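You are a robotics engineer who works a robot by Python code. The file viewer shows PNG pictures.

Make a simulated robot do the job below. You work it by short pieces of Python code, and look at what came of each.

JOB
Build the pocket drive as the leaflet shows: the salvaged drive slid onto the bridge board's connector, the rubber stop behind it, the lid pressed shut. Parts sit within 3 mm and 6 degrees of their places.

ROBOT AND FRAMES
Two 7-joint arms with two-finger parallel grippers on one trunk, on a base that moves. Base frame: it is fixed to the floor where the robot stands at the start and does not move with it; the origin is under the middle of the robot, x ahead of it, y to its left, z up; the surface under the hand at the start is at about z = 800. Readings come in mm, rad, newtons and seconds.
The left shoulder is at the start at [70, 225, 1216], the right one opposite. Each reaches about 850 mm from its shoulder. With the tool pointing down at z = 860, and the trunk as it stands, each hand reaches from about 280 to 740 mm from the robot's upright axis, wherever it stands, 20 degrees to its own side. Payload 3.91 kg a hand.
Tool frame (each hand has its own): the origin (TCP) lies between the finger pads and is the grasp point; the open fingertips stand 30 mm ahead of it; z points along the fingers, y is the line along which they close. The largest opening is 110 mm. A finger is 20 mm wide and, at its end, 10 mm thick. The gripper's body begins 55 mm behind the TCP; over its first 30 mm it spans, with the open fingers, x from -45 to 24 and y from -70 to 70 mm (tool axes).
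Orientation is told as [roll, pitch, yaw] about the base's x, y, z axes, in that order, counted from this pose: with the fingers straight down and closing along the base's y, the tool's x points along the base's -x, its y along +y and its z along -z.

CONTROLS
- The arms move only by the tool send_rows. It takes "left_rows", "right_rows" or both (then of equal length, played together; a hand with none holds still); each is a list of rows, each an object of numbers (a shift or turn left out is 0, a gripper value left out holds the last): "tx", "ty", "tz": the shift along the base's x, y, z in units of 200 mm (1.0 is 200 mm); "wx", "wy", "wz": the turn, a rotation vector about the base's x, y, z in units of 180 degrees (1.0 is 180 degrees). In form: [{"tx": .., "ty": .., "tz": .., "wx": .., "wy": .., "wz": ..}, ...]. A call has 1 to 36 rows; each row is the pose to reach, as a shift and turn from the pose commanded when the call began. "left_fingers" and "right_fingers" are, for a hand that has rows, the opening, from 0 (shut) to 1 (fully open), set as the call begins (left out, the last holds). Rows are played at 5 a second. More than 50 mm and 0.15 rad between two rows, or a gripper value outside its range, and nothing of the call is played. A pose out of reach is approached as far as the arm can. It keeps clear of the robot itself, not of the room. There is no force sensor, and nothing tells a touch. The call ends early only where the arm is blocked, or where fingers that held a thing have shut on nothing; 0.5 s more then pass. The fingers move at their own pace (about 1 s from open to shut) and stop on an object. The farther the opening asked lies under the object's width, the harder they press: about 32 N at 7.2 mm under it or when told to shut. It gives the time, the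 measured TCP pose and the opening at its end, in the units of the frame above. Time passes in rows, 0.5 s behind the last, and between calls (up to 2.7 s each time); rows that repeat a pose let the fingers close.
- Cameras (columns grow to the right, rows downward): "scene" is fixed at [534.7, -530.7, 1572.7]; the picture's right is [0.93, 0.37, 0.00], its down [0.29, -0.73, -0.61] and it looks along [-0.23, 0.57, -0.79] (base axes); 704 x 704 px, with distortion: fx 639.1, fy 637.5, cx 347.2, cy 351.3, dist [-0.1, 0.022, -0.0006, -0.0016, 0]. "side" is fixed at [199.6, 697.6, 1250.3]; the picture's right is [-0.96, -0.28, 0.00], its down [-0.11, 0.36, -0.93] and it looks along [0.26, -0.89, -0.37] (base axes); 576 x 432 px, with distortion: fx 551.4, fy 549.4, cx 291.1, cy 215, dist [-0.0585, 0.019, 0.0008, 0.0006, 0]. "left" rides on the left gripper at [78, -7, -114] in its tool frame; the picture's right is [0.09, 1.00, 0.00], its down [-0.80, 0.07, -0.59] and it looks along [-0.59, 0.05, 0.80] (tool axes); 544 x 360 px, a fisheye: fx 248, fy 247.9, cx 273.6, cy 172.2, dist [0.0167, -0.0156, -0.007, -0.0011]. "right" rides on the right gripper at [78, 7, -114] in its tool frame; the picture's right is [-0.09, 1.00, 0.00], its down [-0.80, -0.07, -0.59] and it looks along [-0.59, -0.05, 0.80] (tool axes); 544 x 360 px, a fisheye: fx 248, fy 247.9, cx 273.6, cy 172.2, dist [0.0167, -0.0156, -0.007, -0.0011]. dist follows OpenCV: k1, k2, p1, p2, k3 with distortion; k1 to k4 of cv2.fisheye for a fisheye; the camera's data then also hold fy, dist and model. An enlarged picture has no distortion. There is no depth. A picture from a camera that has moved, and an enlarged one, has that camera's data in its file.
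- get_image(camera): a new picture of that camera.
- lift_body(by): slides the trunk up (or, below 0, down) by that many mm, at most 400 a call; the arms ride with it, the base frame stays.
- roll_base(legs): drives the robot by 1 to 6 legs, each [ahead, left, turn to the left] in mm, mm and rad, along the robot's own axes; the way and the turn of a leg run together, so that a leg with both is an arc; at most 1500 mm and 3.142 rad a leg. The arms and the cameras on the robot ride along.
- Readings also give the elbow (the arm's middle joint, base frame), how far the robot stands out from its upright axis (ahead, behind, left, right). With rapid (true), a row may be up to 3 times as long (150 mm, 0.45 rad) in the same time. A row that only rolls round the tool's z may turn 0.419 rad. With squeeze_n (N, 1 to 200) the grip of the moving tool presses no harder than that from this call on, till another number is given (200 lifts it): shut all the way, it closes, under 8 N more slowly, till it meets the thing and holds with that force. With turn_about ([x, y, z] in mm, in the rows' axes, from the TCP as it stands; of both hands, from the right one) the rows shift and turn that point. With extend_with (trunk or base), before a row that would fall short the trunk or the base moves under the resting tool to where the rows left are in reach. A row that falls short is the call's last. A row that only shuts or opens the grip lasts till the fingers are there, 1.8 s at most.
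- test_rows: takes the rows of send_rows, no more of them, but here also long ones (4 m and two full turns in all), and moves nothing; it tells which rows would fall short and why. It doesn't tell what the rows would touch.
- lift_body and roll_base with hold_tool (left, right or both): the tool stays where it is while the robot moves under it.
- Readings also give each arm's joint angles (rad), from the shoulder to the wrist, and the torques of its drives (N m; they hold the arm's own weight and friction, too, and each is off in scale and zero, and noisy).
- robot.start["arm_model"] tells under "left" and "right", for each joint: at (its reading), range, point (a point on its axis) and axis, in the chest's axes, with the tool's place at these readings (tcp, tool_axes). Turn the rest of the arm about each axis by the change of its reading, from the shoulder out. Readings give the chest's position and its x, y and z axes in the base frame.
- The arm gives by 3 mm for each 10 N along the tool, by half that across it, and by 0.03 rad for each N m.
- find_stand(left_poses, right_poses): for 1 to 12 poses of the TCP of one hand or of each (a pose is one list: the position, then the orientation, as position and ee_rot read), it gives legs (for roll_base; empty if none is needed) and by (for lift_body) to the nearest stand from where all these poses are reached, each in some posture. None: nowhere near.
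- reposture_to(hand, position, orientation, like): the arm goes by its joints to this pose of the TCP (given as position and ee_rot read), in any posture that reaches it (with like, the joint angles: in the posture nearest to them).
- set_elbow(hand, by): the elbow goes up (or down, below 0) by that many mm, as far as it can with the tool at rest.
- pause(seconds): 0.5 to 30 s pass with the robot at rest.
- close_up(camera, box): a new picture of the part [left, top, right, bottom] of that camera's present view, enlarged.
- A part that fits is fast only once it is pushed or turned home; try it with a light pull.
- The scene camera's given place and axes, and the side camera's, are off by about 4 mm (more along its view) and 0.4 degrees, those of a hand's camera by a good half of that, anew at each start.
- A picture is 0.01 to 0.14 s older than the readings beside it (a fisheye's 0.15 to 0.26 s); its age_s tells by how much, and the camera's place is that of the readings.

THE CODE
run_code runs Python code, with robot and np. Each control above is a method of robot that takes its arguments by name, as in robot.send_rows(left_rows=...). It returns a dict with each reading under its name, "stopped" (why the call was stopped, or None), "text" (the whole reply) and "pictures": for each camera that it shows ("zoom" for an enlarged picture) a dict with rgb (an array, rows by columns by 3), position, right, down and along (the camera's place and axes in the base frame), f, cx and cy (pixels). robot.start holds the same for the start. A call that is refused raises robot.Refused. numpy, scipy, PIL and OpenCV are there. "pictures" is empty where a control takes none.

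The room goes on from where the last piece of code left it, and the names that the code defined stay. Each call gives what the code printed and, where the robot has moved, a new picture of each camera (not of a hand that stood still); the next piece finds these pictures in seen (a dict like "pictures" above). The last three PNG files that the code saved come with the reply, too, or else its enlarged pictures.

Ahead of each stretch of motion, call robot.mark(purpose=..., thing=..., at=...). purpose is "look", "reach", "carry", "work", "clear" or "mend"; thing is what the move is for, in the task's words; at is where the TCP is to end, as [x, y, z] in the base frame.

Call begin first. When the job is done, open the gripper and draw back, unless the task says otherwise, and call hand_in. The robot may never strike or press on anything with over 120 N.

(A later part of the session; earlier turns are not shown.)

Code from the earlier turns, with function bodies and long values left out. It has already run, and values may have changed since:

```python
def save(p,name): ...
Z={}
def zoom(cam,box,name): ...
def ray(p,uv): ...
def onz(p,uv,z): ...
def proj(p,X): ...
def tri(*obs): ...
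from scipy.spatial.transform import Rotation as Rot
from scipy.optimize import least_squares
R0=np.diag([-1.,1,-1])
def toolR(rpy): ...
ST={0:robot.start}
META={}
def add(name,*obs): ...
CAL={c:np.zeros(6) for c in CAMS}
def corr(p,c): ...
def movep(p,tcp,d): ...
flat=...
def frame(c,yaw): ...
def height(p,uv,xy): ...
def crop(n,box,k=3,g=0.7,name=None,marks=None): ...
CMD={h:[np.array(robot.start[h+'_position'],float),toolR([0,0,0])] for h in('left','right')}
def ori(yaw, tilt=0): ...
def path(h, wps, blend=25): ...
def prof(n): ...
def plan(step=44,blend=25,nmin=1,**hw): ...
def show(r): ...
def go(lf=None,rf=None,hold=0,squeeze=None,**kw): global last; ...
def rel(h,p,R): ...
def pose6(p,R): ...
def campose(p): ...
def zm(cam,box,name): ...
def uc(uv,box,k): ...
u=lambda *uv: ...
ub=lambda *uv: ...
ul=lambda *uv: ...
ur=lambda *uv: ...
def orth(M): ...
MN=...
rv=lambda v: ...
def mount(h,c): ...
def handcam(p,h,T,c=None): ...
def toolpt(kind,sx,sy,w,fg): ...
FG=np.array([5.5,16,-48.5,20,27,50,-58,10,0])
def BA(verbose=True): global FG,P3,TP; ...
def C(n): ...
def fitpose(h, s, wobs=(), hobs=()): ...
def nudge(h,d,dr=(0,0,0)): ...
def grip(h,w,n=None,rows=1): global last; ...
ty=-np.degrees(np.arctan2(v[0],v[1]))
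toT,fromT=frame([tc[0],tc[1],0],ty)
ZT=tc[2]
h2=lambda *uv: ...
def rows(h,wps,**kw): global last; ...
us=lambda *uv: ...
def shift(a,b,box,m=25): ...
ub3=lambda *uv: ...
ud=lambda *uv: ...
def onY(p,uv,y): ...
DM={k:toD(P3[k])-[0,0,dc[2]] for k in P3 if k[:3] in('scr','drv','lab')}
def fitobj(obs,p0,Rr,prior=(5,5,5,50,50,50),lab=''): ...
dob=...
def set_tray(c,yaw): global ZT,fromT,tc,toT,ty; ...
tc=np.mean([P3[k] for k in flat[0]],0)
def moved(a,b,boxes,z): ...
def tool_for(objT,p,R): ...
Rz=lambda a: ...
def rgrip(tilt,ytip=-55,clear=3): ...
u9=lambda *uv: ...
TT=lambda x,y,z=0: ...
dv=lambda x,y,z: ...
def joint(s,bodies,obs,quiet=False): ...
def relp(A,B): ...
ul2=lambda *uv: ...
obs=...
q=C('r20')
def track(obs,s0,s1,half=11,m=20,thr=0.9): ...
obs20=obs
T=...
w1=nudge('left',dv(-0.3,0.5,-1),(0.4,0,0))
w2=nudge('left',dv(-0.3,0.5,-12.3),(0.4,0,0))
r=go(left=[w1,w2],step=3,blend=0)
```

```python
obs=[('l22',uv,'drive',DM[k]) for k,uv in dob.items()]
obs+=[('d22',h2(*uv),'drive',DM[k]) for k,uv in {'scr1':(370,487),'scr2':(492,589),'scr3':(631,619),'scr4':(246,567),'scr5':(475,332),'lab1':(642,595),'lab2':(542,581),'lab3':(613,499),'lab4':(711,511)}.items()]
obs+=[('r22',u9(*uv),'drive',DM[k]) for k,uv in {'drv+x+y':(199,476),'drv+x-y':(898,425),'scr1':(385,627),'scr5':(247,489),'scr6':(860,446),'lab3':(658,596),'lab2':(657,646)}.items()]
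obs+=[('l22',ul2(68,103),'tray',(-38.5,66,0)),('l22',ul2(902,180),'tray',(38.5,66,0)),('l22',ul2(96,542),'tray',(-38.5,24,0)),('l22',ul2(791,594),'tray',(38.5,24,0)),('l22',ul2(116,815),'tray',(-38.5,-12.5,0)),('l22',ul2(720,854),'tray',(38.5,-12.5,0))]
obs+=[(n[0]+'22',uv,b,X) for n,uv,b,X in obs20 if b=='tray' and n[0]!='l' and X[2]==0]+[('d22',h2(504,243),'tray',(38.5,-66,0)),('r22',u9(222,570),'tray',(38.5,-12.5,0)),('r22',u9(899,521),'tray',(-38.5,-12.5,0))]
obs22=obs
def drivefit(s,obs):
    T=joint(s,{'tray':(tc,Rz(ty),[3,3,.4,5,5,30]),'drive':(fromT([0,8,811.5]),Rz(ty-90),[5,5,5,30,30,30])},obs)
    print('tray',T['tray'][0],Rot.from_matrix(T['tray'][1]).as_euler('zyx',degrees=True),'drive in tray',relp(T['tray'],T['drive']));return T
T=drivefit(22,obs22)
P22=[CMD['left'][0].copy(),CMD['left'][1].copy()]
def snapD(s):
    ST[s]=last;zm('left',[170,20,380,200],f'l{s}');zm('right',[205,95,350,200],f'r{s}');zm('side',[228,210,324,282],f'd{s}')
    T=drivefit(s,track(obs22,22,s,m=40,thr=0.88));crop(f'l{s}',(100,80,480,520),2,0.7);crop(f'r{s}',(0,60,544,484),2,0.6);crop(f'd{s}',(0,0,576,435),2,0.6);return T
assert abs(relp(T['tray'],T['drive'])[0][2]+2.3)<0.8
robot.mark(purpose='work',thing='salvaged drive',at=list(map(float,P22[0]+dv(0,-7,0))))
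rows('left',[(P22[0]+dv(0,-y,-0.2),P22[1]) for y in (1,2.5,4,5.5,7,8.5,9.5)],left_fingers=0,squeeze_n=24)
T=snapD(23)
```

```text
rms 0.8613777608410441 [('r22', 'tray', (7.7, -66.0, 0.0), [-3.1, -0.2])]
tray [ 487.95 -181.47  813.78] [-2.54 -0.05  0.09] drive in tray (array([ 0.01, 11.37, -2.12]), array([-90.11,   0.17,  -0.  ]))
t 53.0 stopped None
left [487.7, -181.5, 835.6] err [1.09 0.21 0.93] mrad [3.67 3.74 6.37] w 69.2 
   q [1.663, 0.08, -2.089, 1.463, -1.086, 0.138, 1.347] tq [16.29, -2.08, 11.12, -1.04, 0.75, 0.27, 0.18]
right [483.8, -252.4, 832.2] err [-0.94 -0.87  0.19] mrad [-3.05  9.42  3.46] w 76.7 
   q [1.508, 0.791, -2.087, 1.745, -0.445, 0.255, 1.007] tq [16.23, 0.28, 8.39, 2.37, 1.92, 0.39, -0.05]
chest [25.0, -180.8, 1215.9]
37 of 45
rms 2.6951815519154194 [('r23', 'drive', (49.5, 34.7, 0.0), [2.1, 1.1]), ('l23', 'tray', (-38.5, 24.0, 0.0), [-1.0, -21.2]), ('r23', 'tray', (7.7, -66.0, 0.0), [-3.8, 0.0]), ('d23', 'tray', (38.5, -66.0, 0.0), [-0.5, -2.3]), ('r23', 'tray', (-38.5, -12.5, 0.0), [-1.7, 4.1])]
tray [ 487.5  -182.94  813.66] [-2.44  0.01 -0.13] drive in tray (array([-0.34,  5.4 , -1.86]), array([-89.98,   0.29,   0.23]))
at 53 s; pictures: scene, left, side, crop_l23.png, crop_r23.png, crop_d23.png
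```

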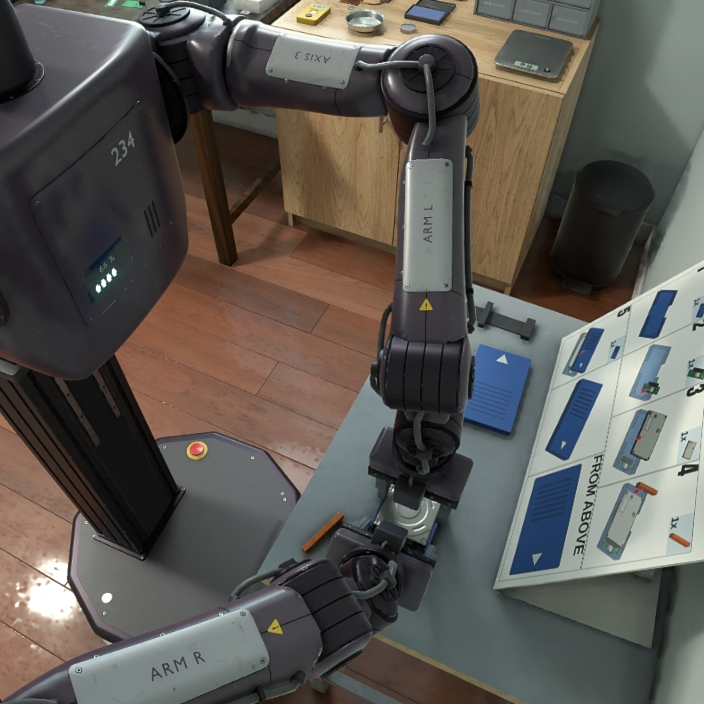

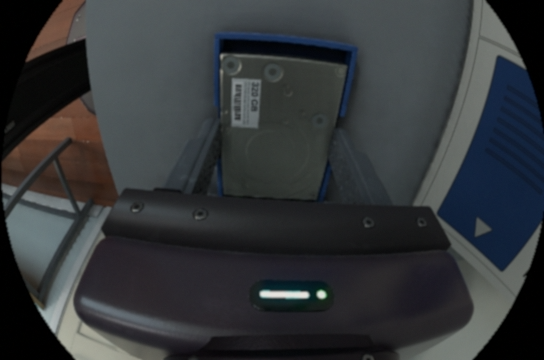

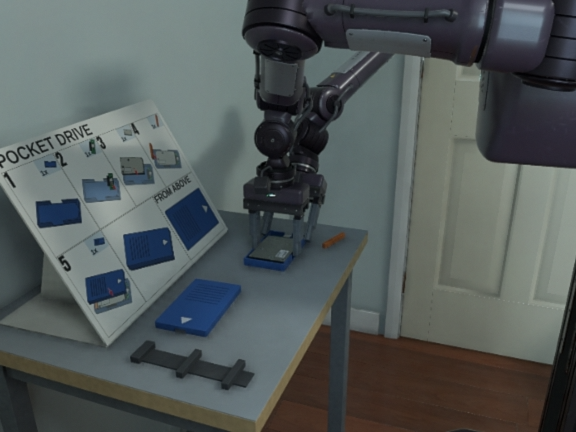

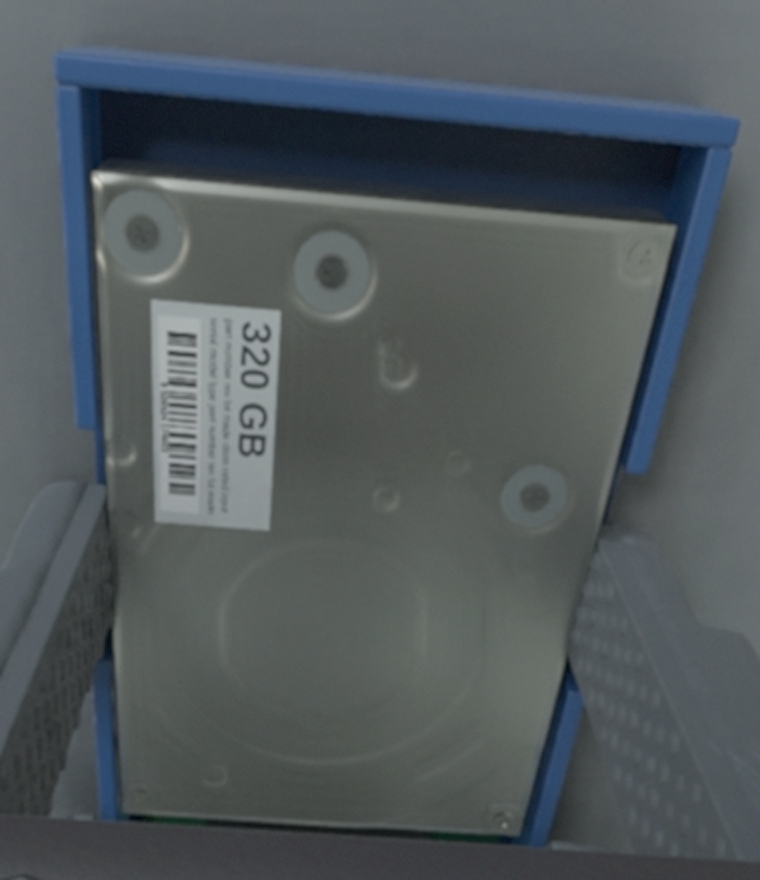

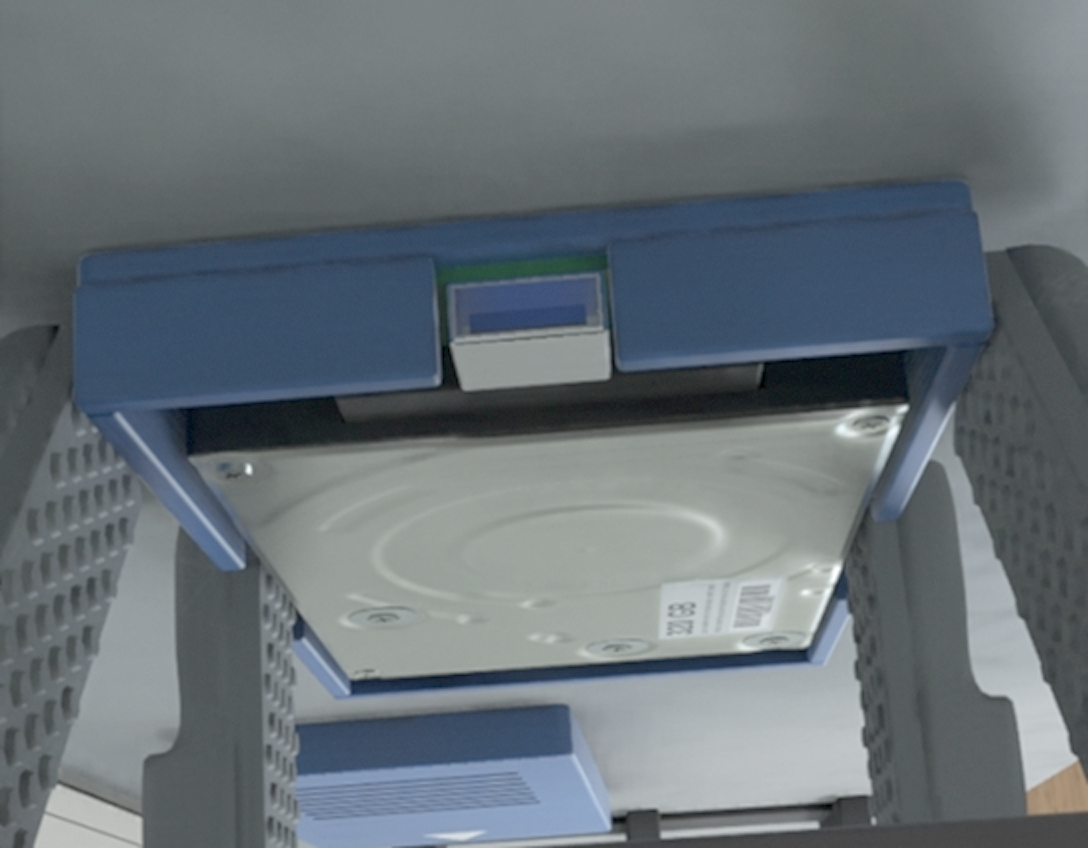

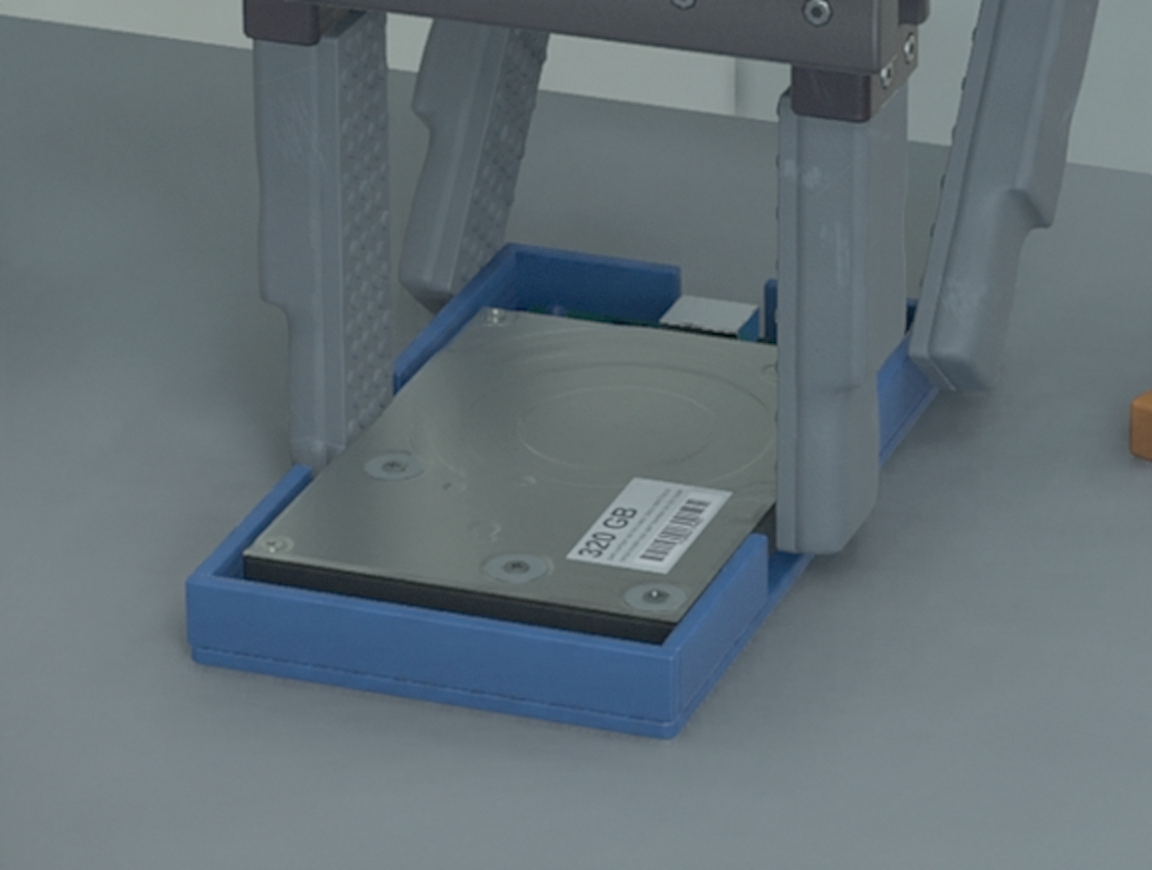

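```python
obs22=[o for o in obs22 if not(o[0]=='l22' and o[2]=='tray' and o[3][0]<0 and o[3][1]==24)]
rows('left',[(P22[0]+dv(0.2,-y,-0.8),P22[1]) for y in (11,13,15,16,16)])
T=snapD(24)
```

```text
t 54.1 stopped None
left [488.2, -182.9, 836.0] err [1.66 5.31 1.93] mrad [10.71  4.39  4.4 ] w 69.2 
   q [1.66, 0.066, -2.087, 1.445, -1.094, 0.141, 1.344] tq [15.61, -3.12, 14.03, -1.36, 2.8, 0.31, 0.21]
right [485.0, -253.5, 831.2] err [ 0.26 -1.97 -0.81] mrad [-5.   10.29  1.09] w 76.7 
   q [1.51, 0.796, -2.089, 1.744, -0.447, 0.258, 1.004] tq [15.68, -2.54, 9.57, 3.85, 2.53, 1.05, -0.01]
chest [24.5, -180.4, 1216.0]
36 of 44
rms 1.0625016079554181 [('r24', 'tray', (7.7, -66.0, 0.0), [-3.6, 0.1]), ('r24', 'tray', (-38.5, -12.5, 0.0), [-1.4, 4.3])]
tray [ 487.7  -184.12  813.65] [-2.61 -0.05 -0.02] drive in tray (array([-0.2 ,  4.63, -1.92]), array([-89.91,   0.35,   0.11]))
at 54 s; pictures: scene, side, crop_l24.png, crop_r24.png, crop_d24.png
```

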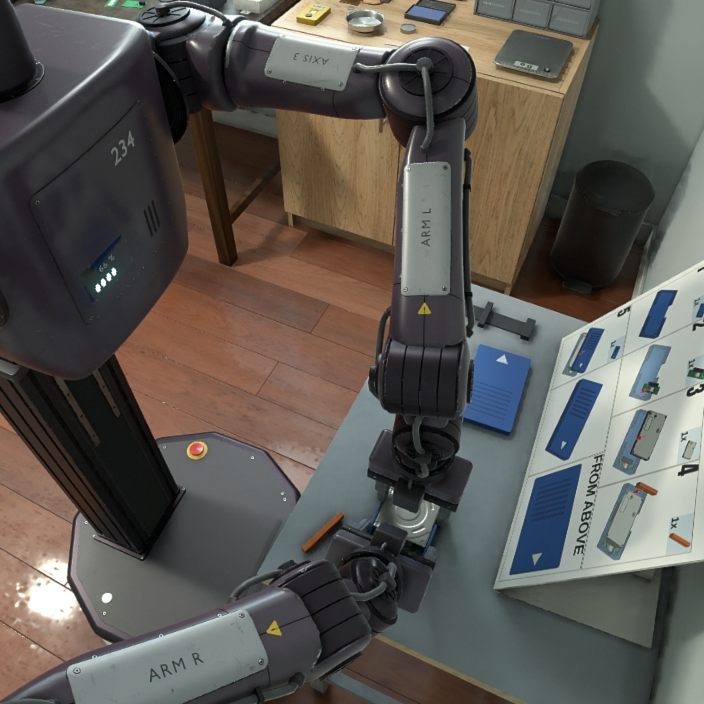

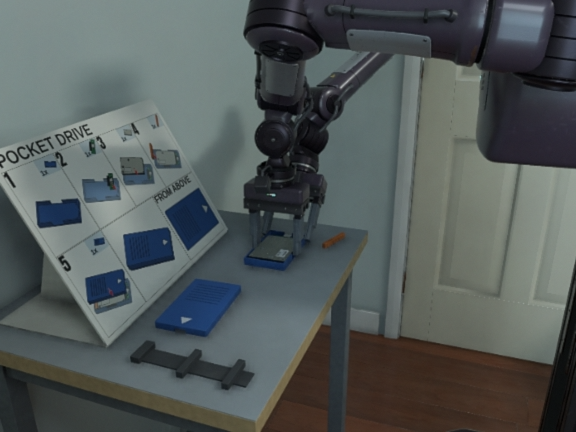

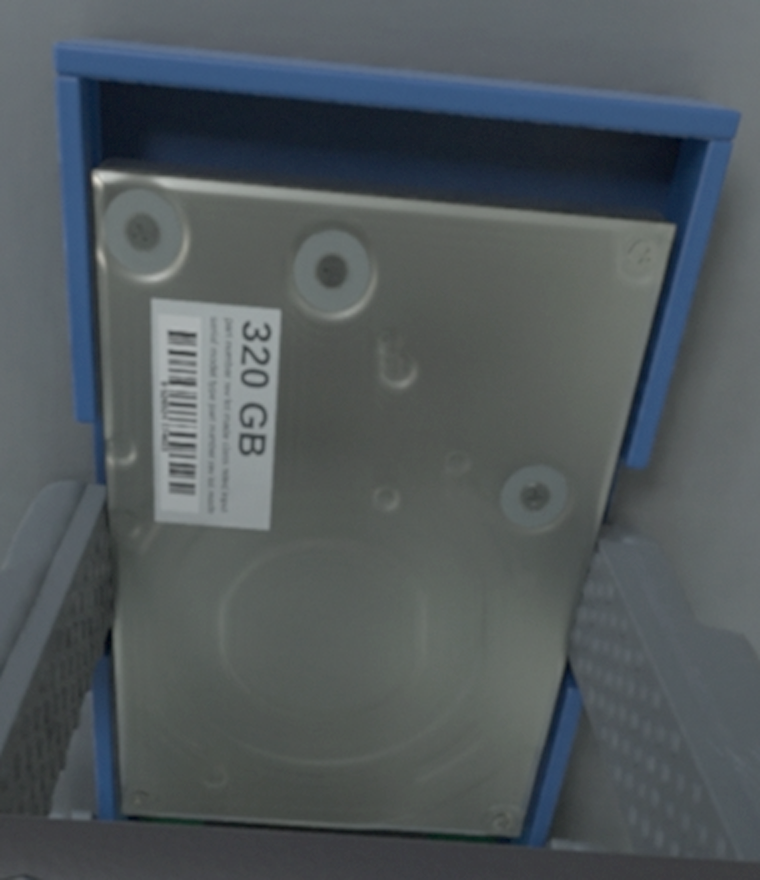

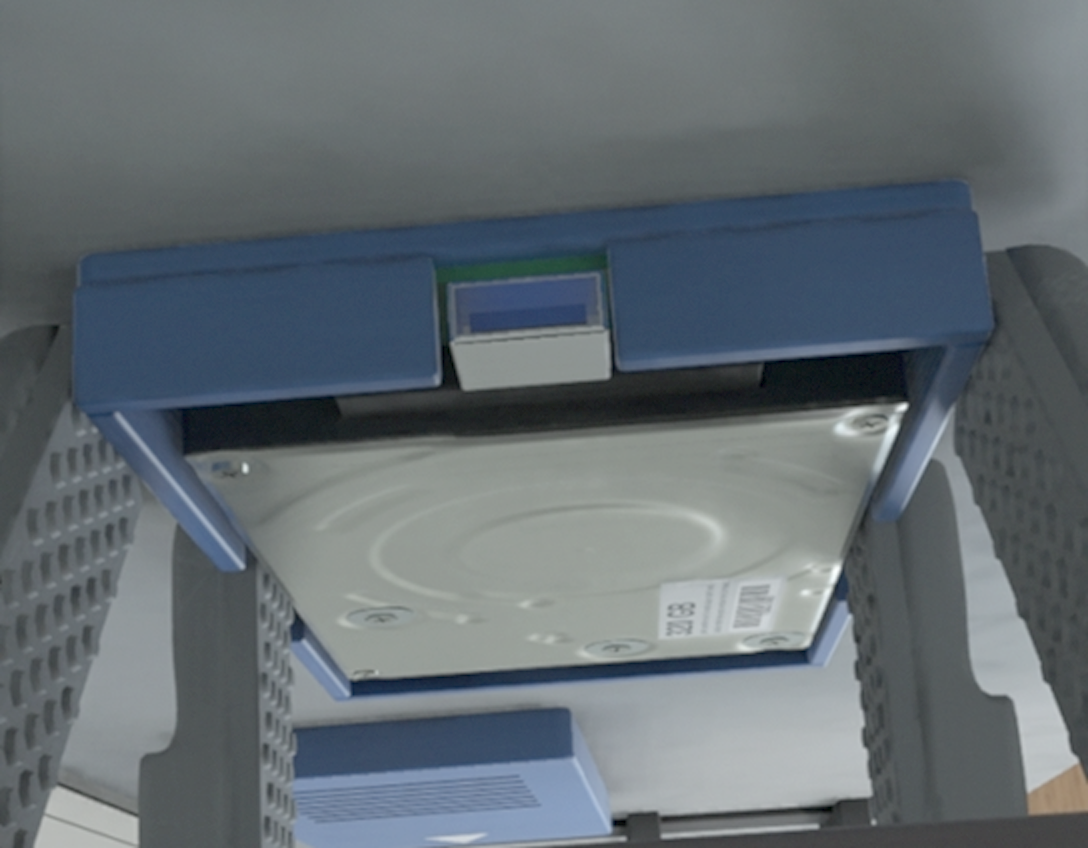

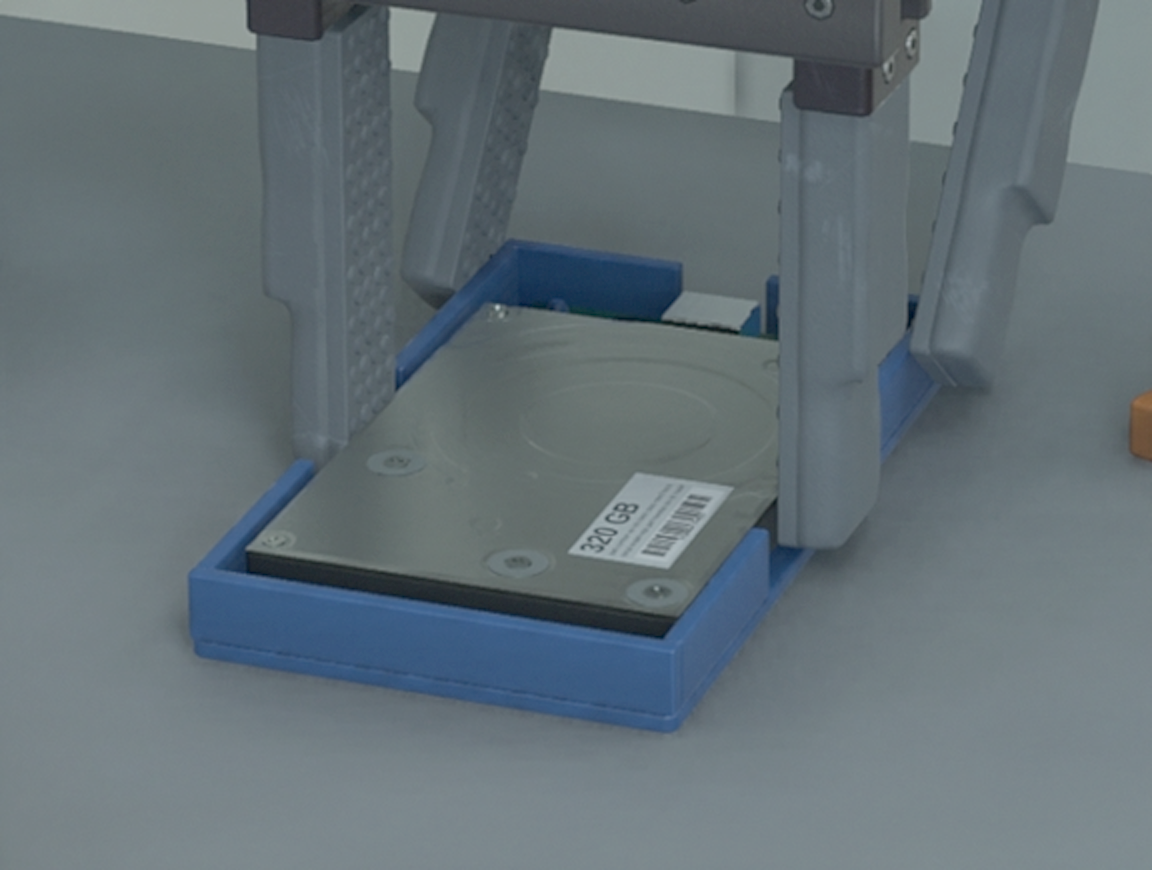

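```python
rows('left',[(P22[0]+dv(0.1,-y,-0.1),P22[1]) for y in (12,8.5,6,4)])
T=snapD(25)
print('usb',shift('r24','r25',(215,190,315,262)),shift('r22','r25',(215,190,315,262)))
```

```text
t 55.4 stopped None
left [488.2, -178.6, 835.4] err [ 1.26 -2.38  0.63] mrad [2.63 2.78 4.36] w 69.2 
   q [1.677, 0.086, -2.108, 1.473, -1.065, 0.147, 1.351] tq [17.16, 1.17, 8.69, -2.32, -0.64, 0.06, 0.17]
right [485.4, -249.7, 832.3] err [0.66 1.83 0.29] mrad [-1.12  7.8   2.18] w 76.7 
   q [1.508, 0.787, -2.086, 1.745, -0.443, 0.253, 1.009] tq [14.75, 2.25, 6.86, 0.79, 0.89, 0.04, -0.07]
chest [25.0, -180.7, 1216.2]
34 of 44
rms 0.9349197789483814 [('d25', 'tray', (38.5, 66.0, 0.0), [1.4, 1.8]), ('r25', 'tray', (7.7, -66.0, 0.0), [-2.8, -0.5]), ('r25', 'tray', (-7.7, -66.0, 0.0), [2.1, -1.2]), ('r25', 'tray', (-38.5, -12.5, 0.0), [-0.9, 2.3])]
tray [ 487.92 -180.96  813.96] [-2.54 -0.11  0.06] drive in tray (array([ 0.15,  5.54, -2.31]), array([-90.14,   0.32,  -0.42]))
usb [-0.69  3.63  0.97] [-0.06  1.49  0.98]
at 55 s; pictures: scene, right, left, side, crop_l25.png, crop_r25.png, crop_d25.png
```

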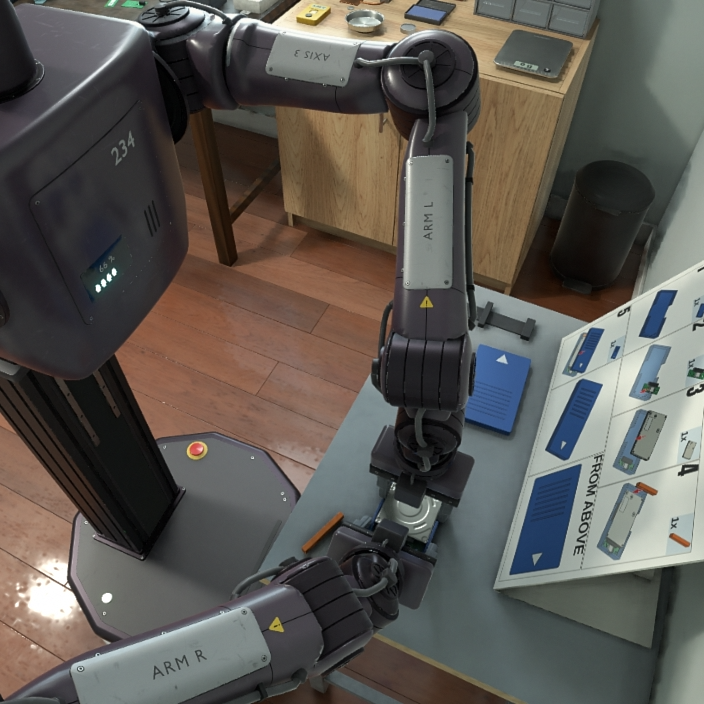

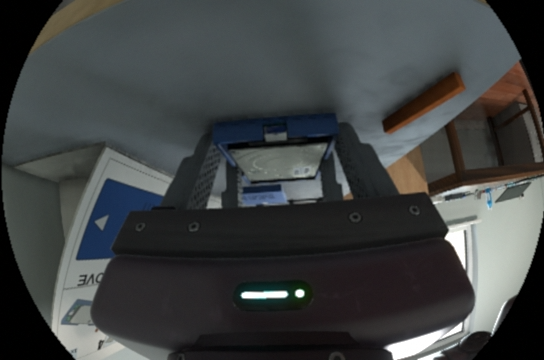

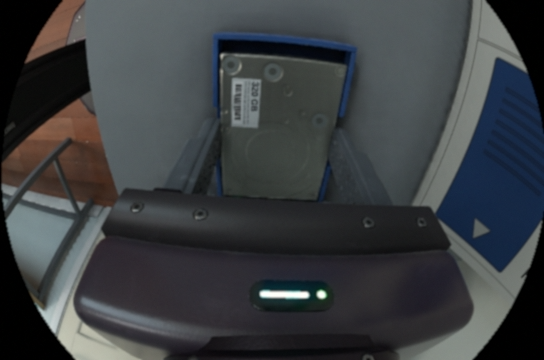

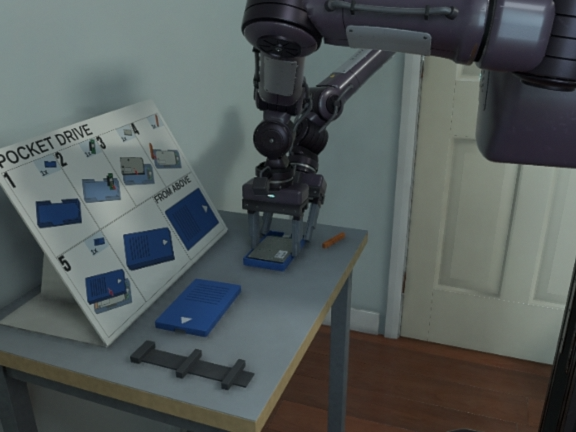

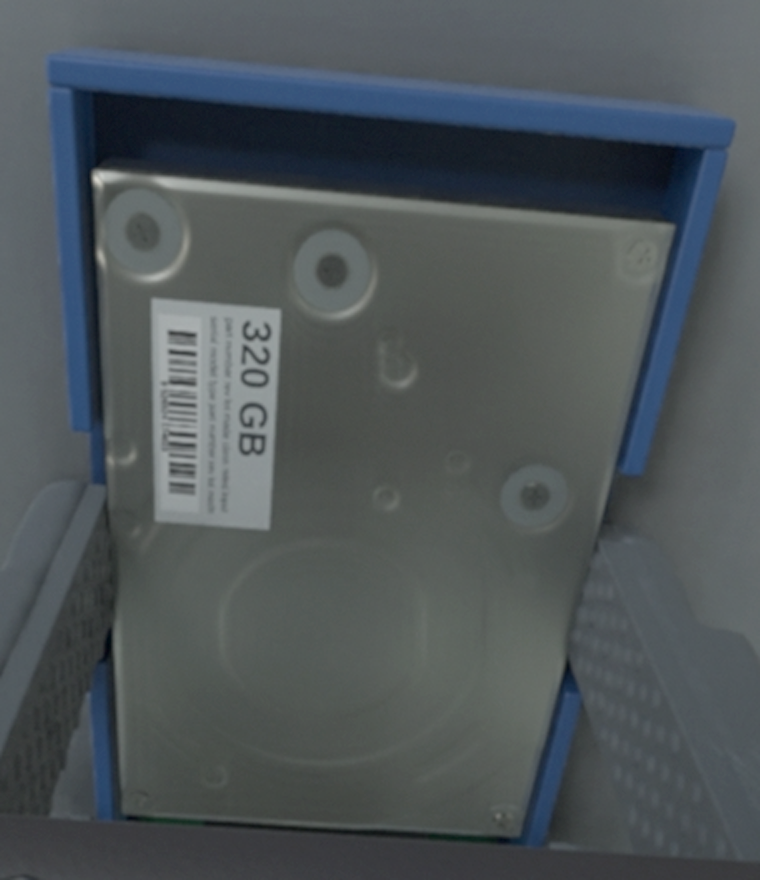

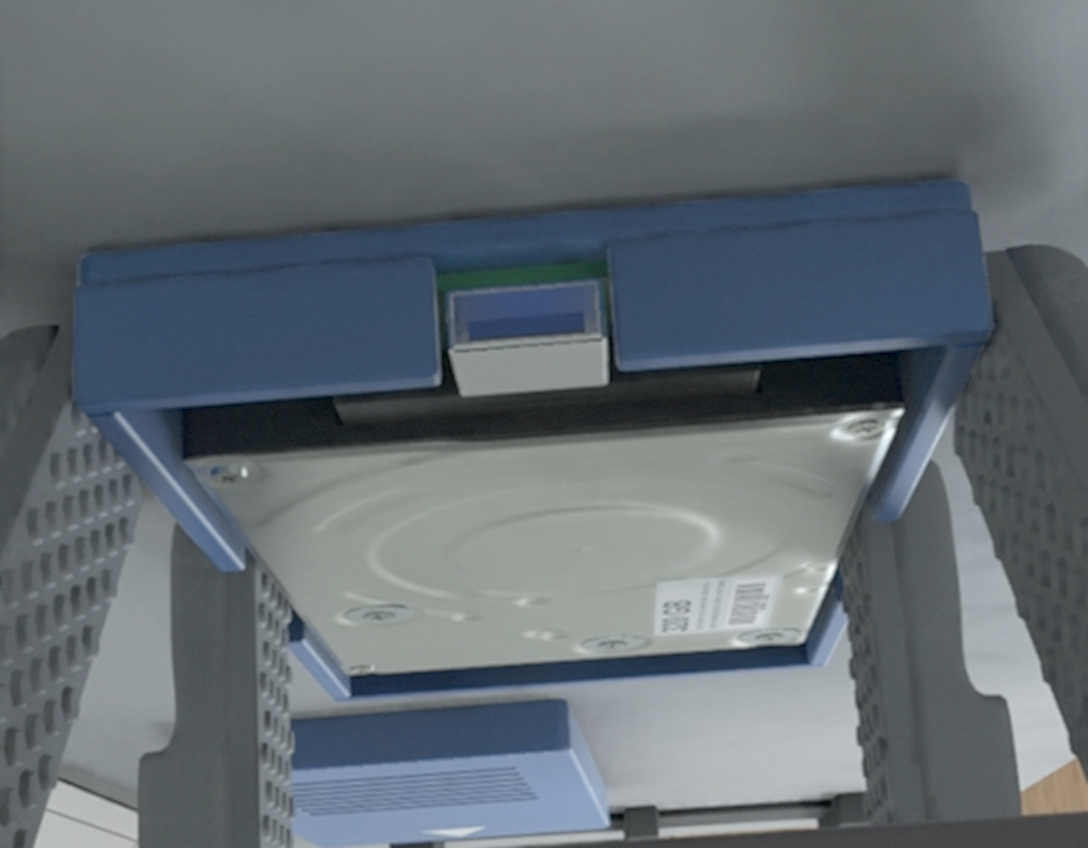

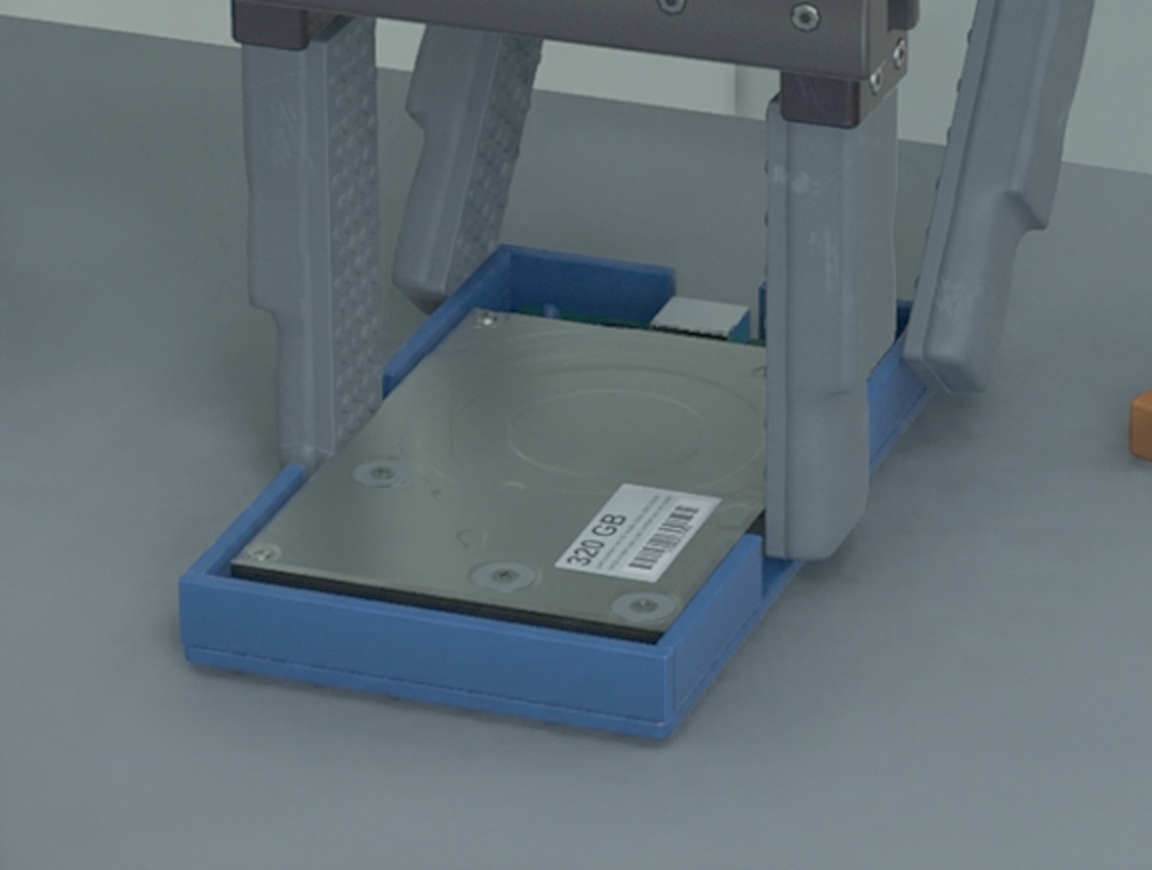

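```python
rows('left',[(P22[0]+dv(0.1,-y,-0.2),P22[1]) for y in (6,7.8)])
robot.mark(purpose='clear',thing='salvaged drive',at=list(map(float,CMD['left'][0]+[0,0,25])))
r=robot.send_rows(left_rows=[dict(tx=0.)],right_rows=[dict(tx=0.)],left_fingers=98/110,right_fingers=90/110);show(r)
S4=np.array([tri((C('s_stop'),a),(C('d_stop'),b))[0] for a,b in [((440,144),(192,251)),((471,173),(165,245)),((107,461),(383,145)),((138,490),(357,138))]])
sc_=S4.mean(0);v=S4[0]+S4[1]-S4[2]-S4[3];syaw=np.degrees(np.arctan2(v[1],v[0]));print(S4,sc_,syaw)
lc=np.mean([P3[k] for k in flat[4]],0);v=P3['lid-x+y']+P3['lid+x+y']-P3['lid-x-y']-P3['lid+x-y'];lyaw=-np.degrees(np.arctan2(v[0],v[1]));print(lc,lyaw)
up=[6,16,28]
wl=[nudge('left',[0,0,z]) for z in up];wr=[nudge('right',[0,-z*0.6,z]) for z in up]
r=robot.send_rows(left_rows=[rel('left',*w) for w in wl],right_rows=[rel('right',*w) for w in wr]);CMD['left']=list(wl[-1]);CMD['right']=list(wr[-1])
robot.mark(purpose='reach',thing='rubber stop',at=[float(sc_[0]),float(sc_[1]),835.])
wl=[([lc[0],lc[1]-15,872],ori(lyaw-90)),([lc[0],lc[1],856],ori(lyaw-90))]
wr=[([sc_[0]+8,sc_[1],872],ori(syaw+2,3)),([sc_[0],sc_[1],854],ori(syaw))]
t=robot.test_rows(**plan(left=wl,right=wr,blend=8,step=40))['text'];print(t);assert 'every row' in t
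r=go(left=wl,right=wr,blend=8,step=40,rf=22);ST[26]=r
zm('right',[215,60,335,200],'r26');zm('side',[295,195,375,260],'d26');zm('scene',[355,447,472,564],'s26')
crop('r26',(0,0,544,544),2,0.7);crop('d26',(0,0,576,435),2,0.7);crop('s26',(0,0,704,704),1.5,0.7)
```

```text
t 56.0 stopped None
left [487.7, -181.4, 834.8] err [ 0.92 -1.38  0.13] mrad [4.72 4.68 4.39] w 69.2 
   q [1.674, 0.075, -2.107, 1.464, -1.07, 0.148, 1.353] tq [16.52, -0.45, 10.71, -1.84, 0.32, 0.02, 0.09]
right [485.1, -250.4, 831.9] err [ 0.36  1.13 -0.11] mrad [-1.12  7.8   2.18] w 76.7 
   q [1.508, 0.791, -2.086, 1.745, -0.445, 0.255, 1.007] tq [15.35, 1.05, 7.71, 1.81, 1.44, 0.37, -0.06]
chest [25.0, -180.9, 1216.2]
t 56.9 stopped None
left [487.4, -181.8, 834.8] err [ 0.62 -1.78  0.13] mrad [5.72 4.64 4.39] w 98.3 
   q [1.674, 0.073, -2.105, 1.461, -1.072, 0.15, 1.353] tq [17.13, -0.75, 9.59, -2.44, 0.1, 0.09, 0.09]
right [484.9, -251.0, 832.6] err [0.16 0.53 0.59] mrad [1.7  3.84 3.97] w 89.9 
   q [1.506, 0.792, -2.084, 1.749, -0.44, 0.25, 1.004] tq [15.29, 0.79, 7.38, 1.15, 1.05, 0.29, 0.02]
chest [24.7, -180.8, 1216.2]
[[ 405.04 -225.62  809.28]
 [ 410.99 -227.89  808.79]
 [ 379.15 -287.66  809.09]
 [ 385.02 -289.81  809.02]] [ 395.05 -257.74  809.05] 67.29916413584952
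[539.55  38.46 810.02] 0.03703443264219071
every row is in reach
t 61.4 stopped None
left [541.2, 38.3, 854.6] err [ 1.65 -0.16 -1.4 ] mrad [ 5.    0.   -0.85] w 98.3 
   q [1.777, 0.597, -2.21, 1.545, -1.056, 0.176, 0.941] tq [16.72, -1.07, 9.53, -2.2, 0.27, 0.1, 0.14]
right [395.0, -257.0, 855.1] err [-0.05  0.74  1.1 ] mrad [-3.75  9.16 -0.62] w 20.8 
   q [1.705, 0.433, -2.051, 1.988, -1.14, -0.051, 1.911] tq [14.64, 1.05, 6.21, 0.4, 0.01, -0.09, 0.01]
chest [25.0, -178.3, 1214.5]
at 61 s; pictures: scene, right, left, side, crop_r26.png, crop_d26.png, crop_s26.png
```

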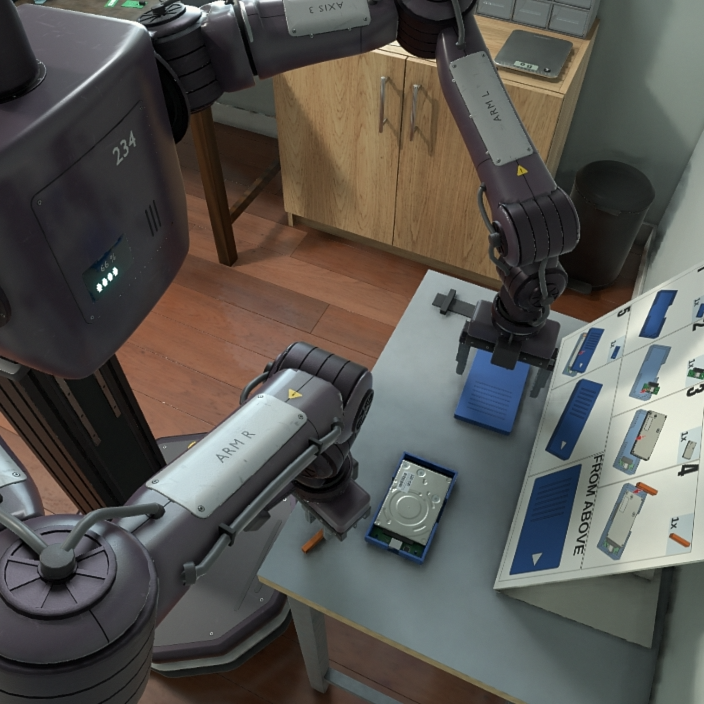

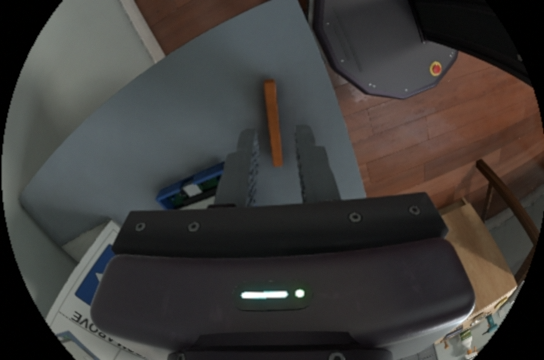

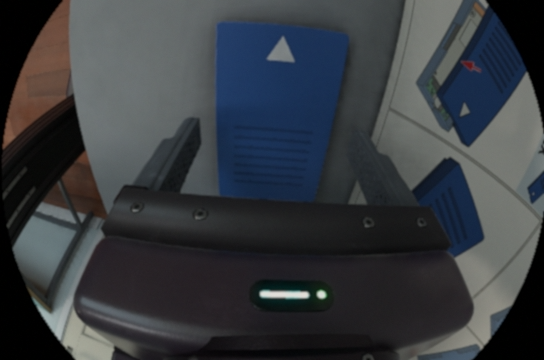

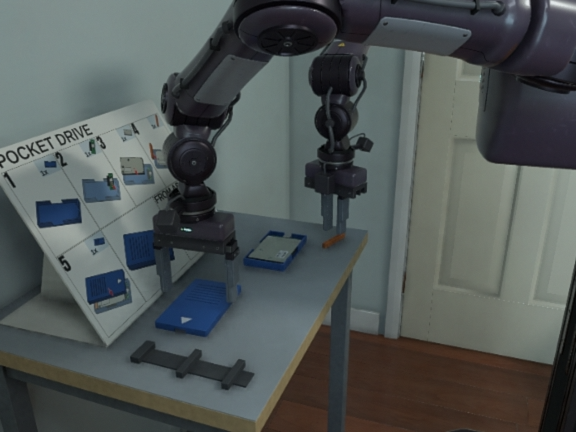

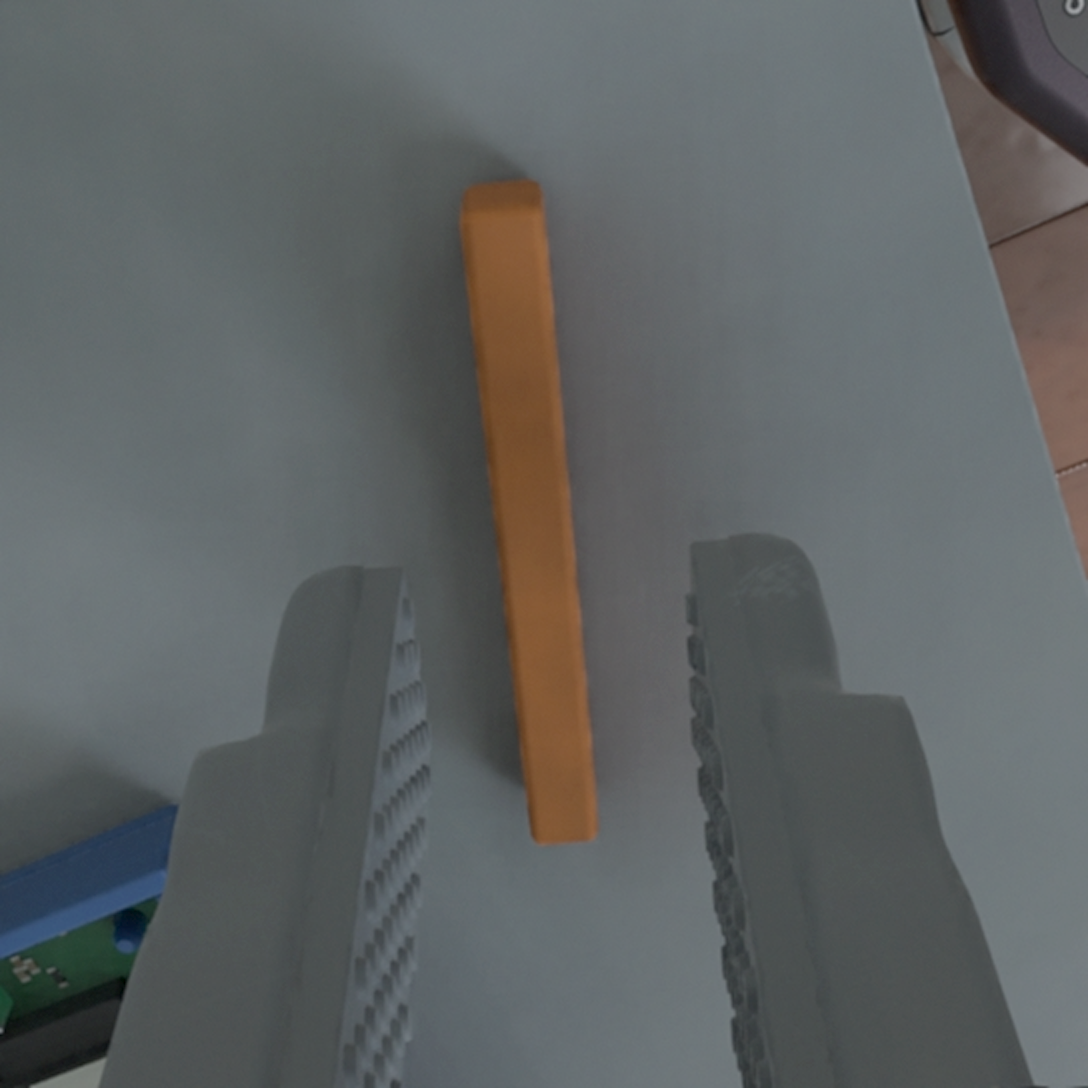

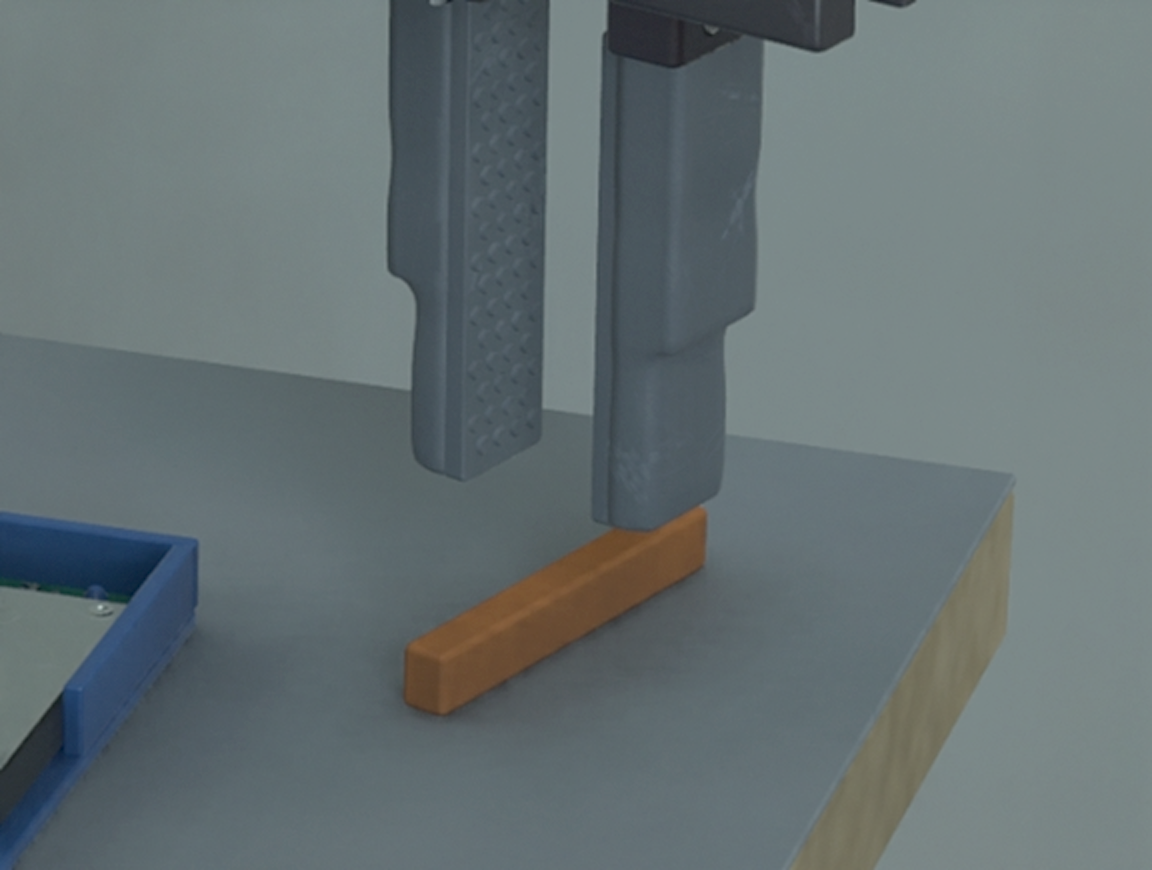

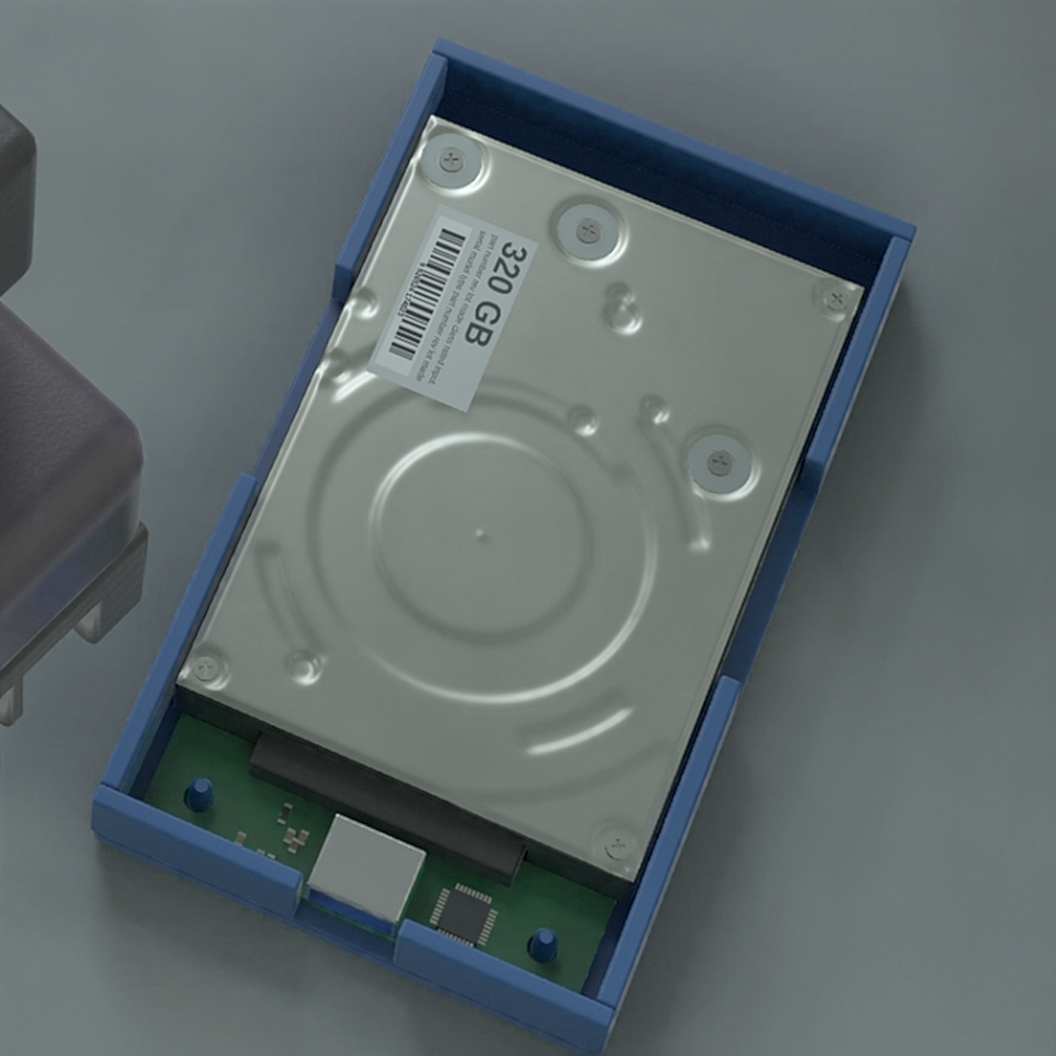

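```python
u15=lambda *uv:uc(uv,np.array([0,0]),1.5)
f,th=moved('s_tray','s26',[(275,15,310,45),(590,135,630,175),(50,510,85,570),(370,665,420,700)],813.33)
t0=np.mean([P3[k] for k in flat[0]],0);v=P3['tray_-x+y']+P3['tray_+x+y']-P3['tray_-x-y']-P3['tray_+x-y'];y0=-np.degrees(np.arctan2(v[0],v[1]))
set_tray(f(t0),y0+th);print(tc,ty)
print('drive corners',toT(onz(C('s26'),[u15(431,115),u15(866,286),u15(177,685),u15(635,883)],ZT-2.3)))
obs=[('r26',h2(*uv),'stop',X) for uv,X in [((460,212),(-33.6,-3.5,-.3)),((546,206),(-33.6,3.5,-.3)),((533,845),(33.6,-3.5,-.3)),((599,841),(33.6,3.5,-.3))]]
obs+=[('d26',h2(*uv),'stop',X) for uv,X in [((403,647),(33.6,-3.5,-.3)),((441,657),(33.6,3.5,-.3)),((708,511),(-33.6,3.5,-.3))]]
obs+=[('s_stop',uv,'stop',X) for uv,X in [((440,144),(33.6,3.3,-.3)),((471,173),(33.6,-3.3,-.3)),((107,461),(-33.6,3.3,-.3))]]
w=ST[26]['right_gripper_width']
obs+=[('d26',h2(*uv),'right',toolpt('tip',sx,sy,w,FG)) for uv,sx,sy in [((464,480),-1,-1),((541,441),1,-1),((592,520),-1,1)]]
T=joint(26,{'stop':(sc_,Rz(syaw),[3,3,1,2,2,30])},obs)
print(T['stop'][0],relp(T['stop'],(T['right'][0],T['right'][1]@R0)),'bottom',height(C('d26'),h2(441,717),T['stop'][0]+T['stop'][1]@[33.6,3.5,0]))
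print('cmd-true',CMD['right'][0]-T['right'][0],Rot.from_matrix(CMD['right'][1]@T['right'][1].T).as_rotvec()*1e3)
```

```text
[ 487.69 -182.21  813.33] -2.601454066039841
drive corners [[-34.78  54.36 811.03]
 [ 34.65  54.8  811.03]
 [-34.34 -45.11 811.03]
 [ 34.89 -45.07 811.03]]
rms 0.7433634934122711 []
[ 395.09 -257.82  809.2 ] (array([ 1.56,  1.19, 45.93]), array([-0.15,  0.44,  0.41])) bottom [ 404.97 -225.41  799.78]
cmd-true [ 0.47 -1.79 -1.13] [ 3.64 -9.27  0.41]
at 61 s; pictures: none, as the robot has not moved
```

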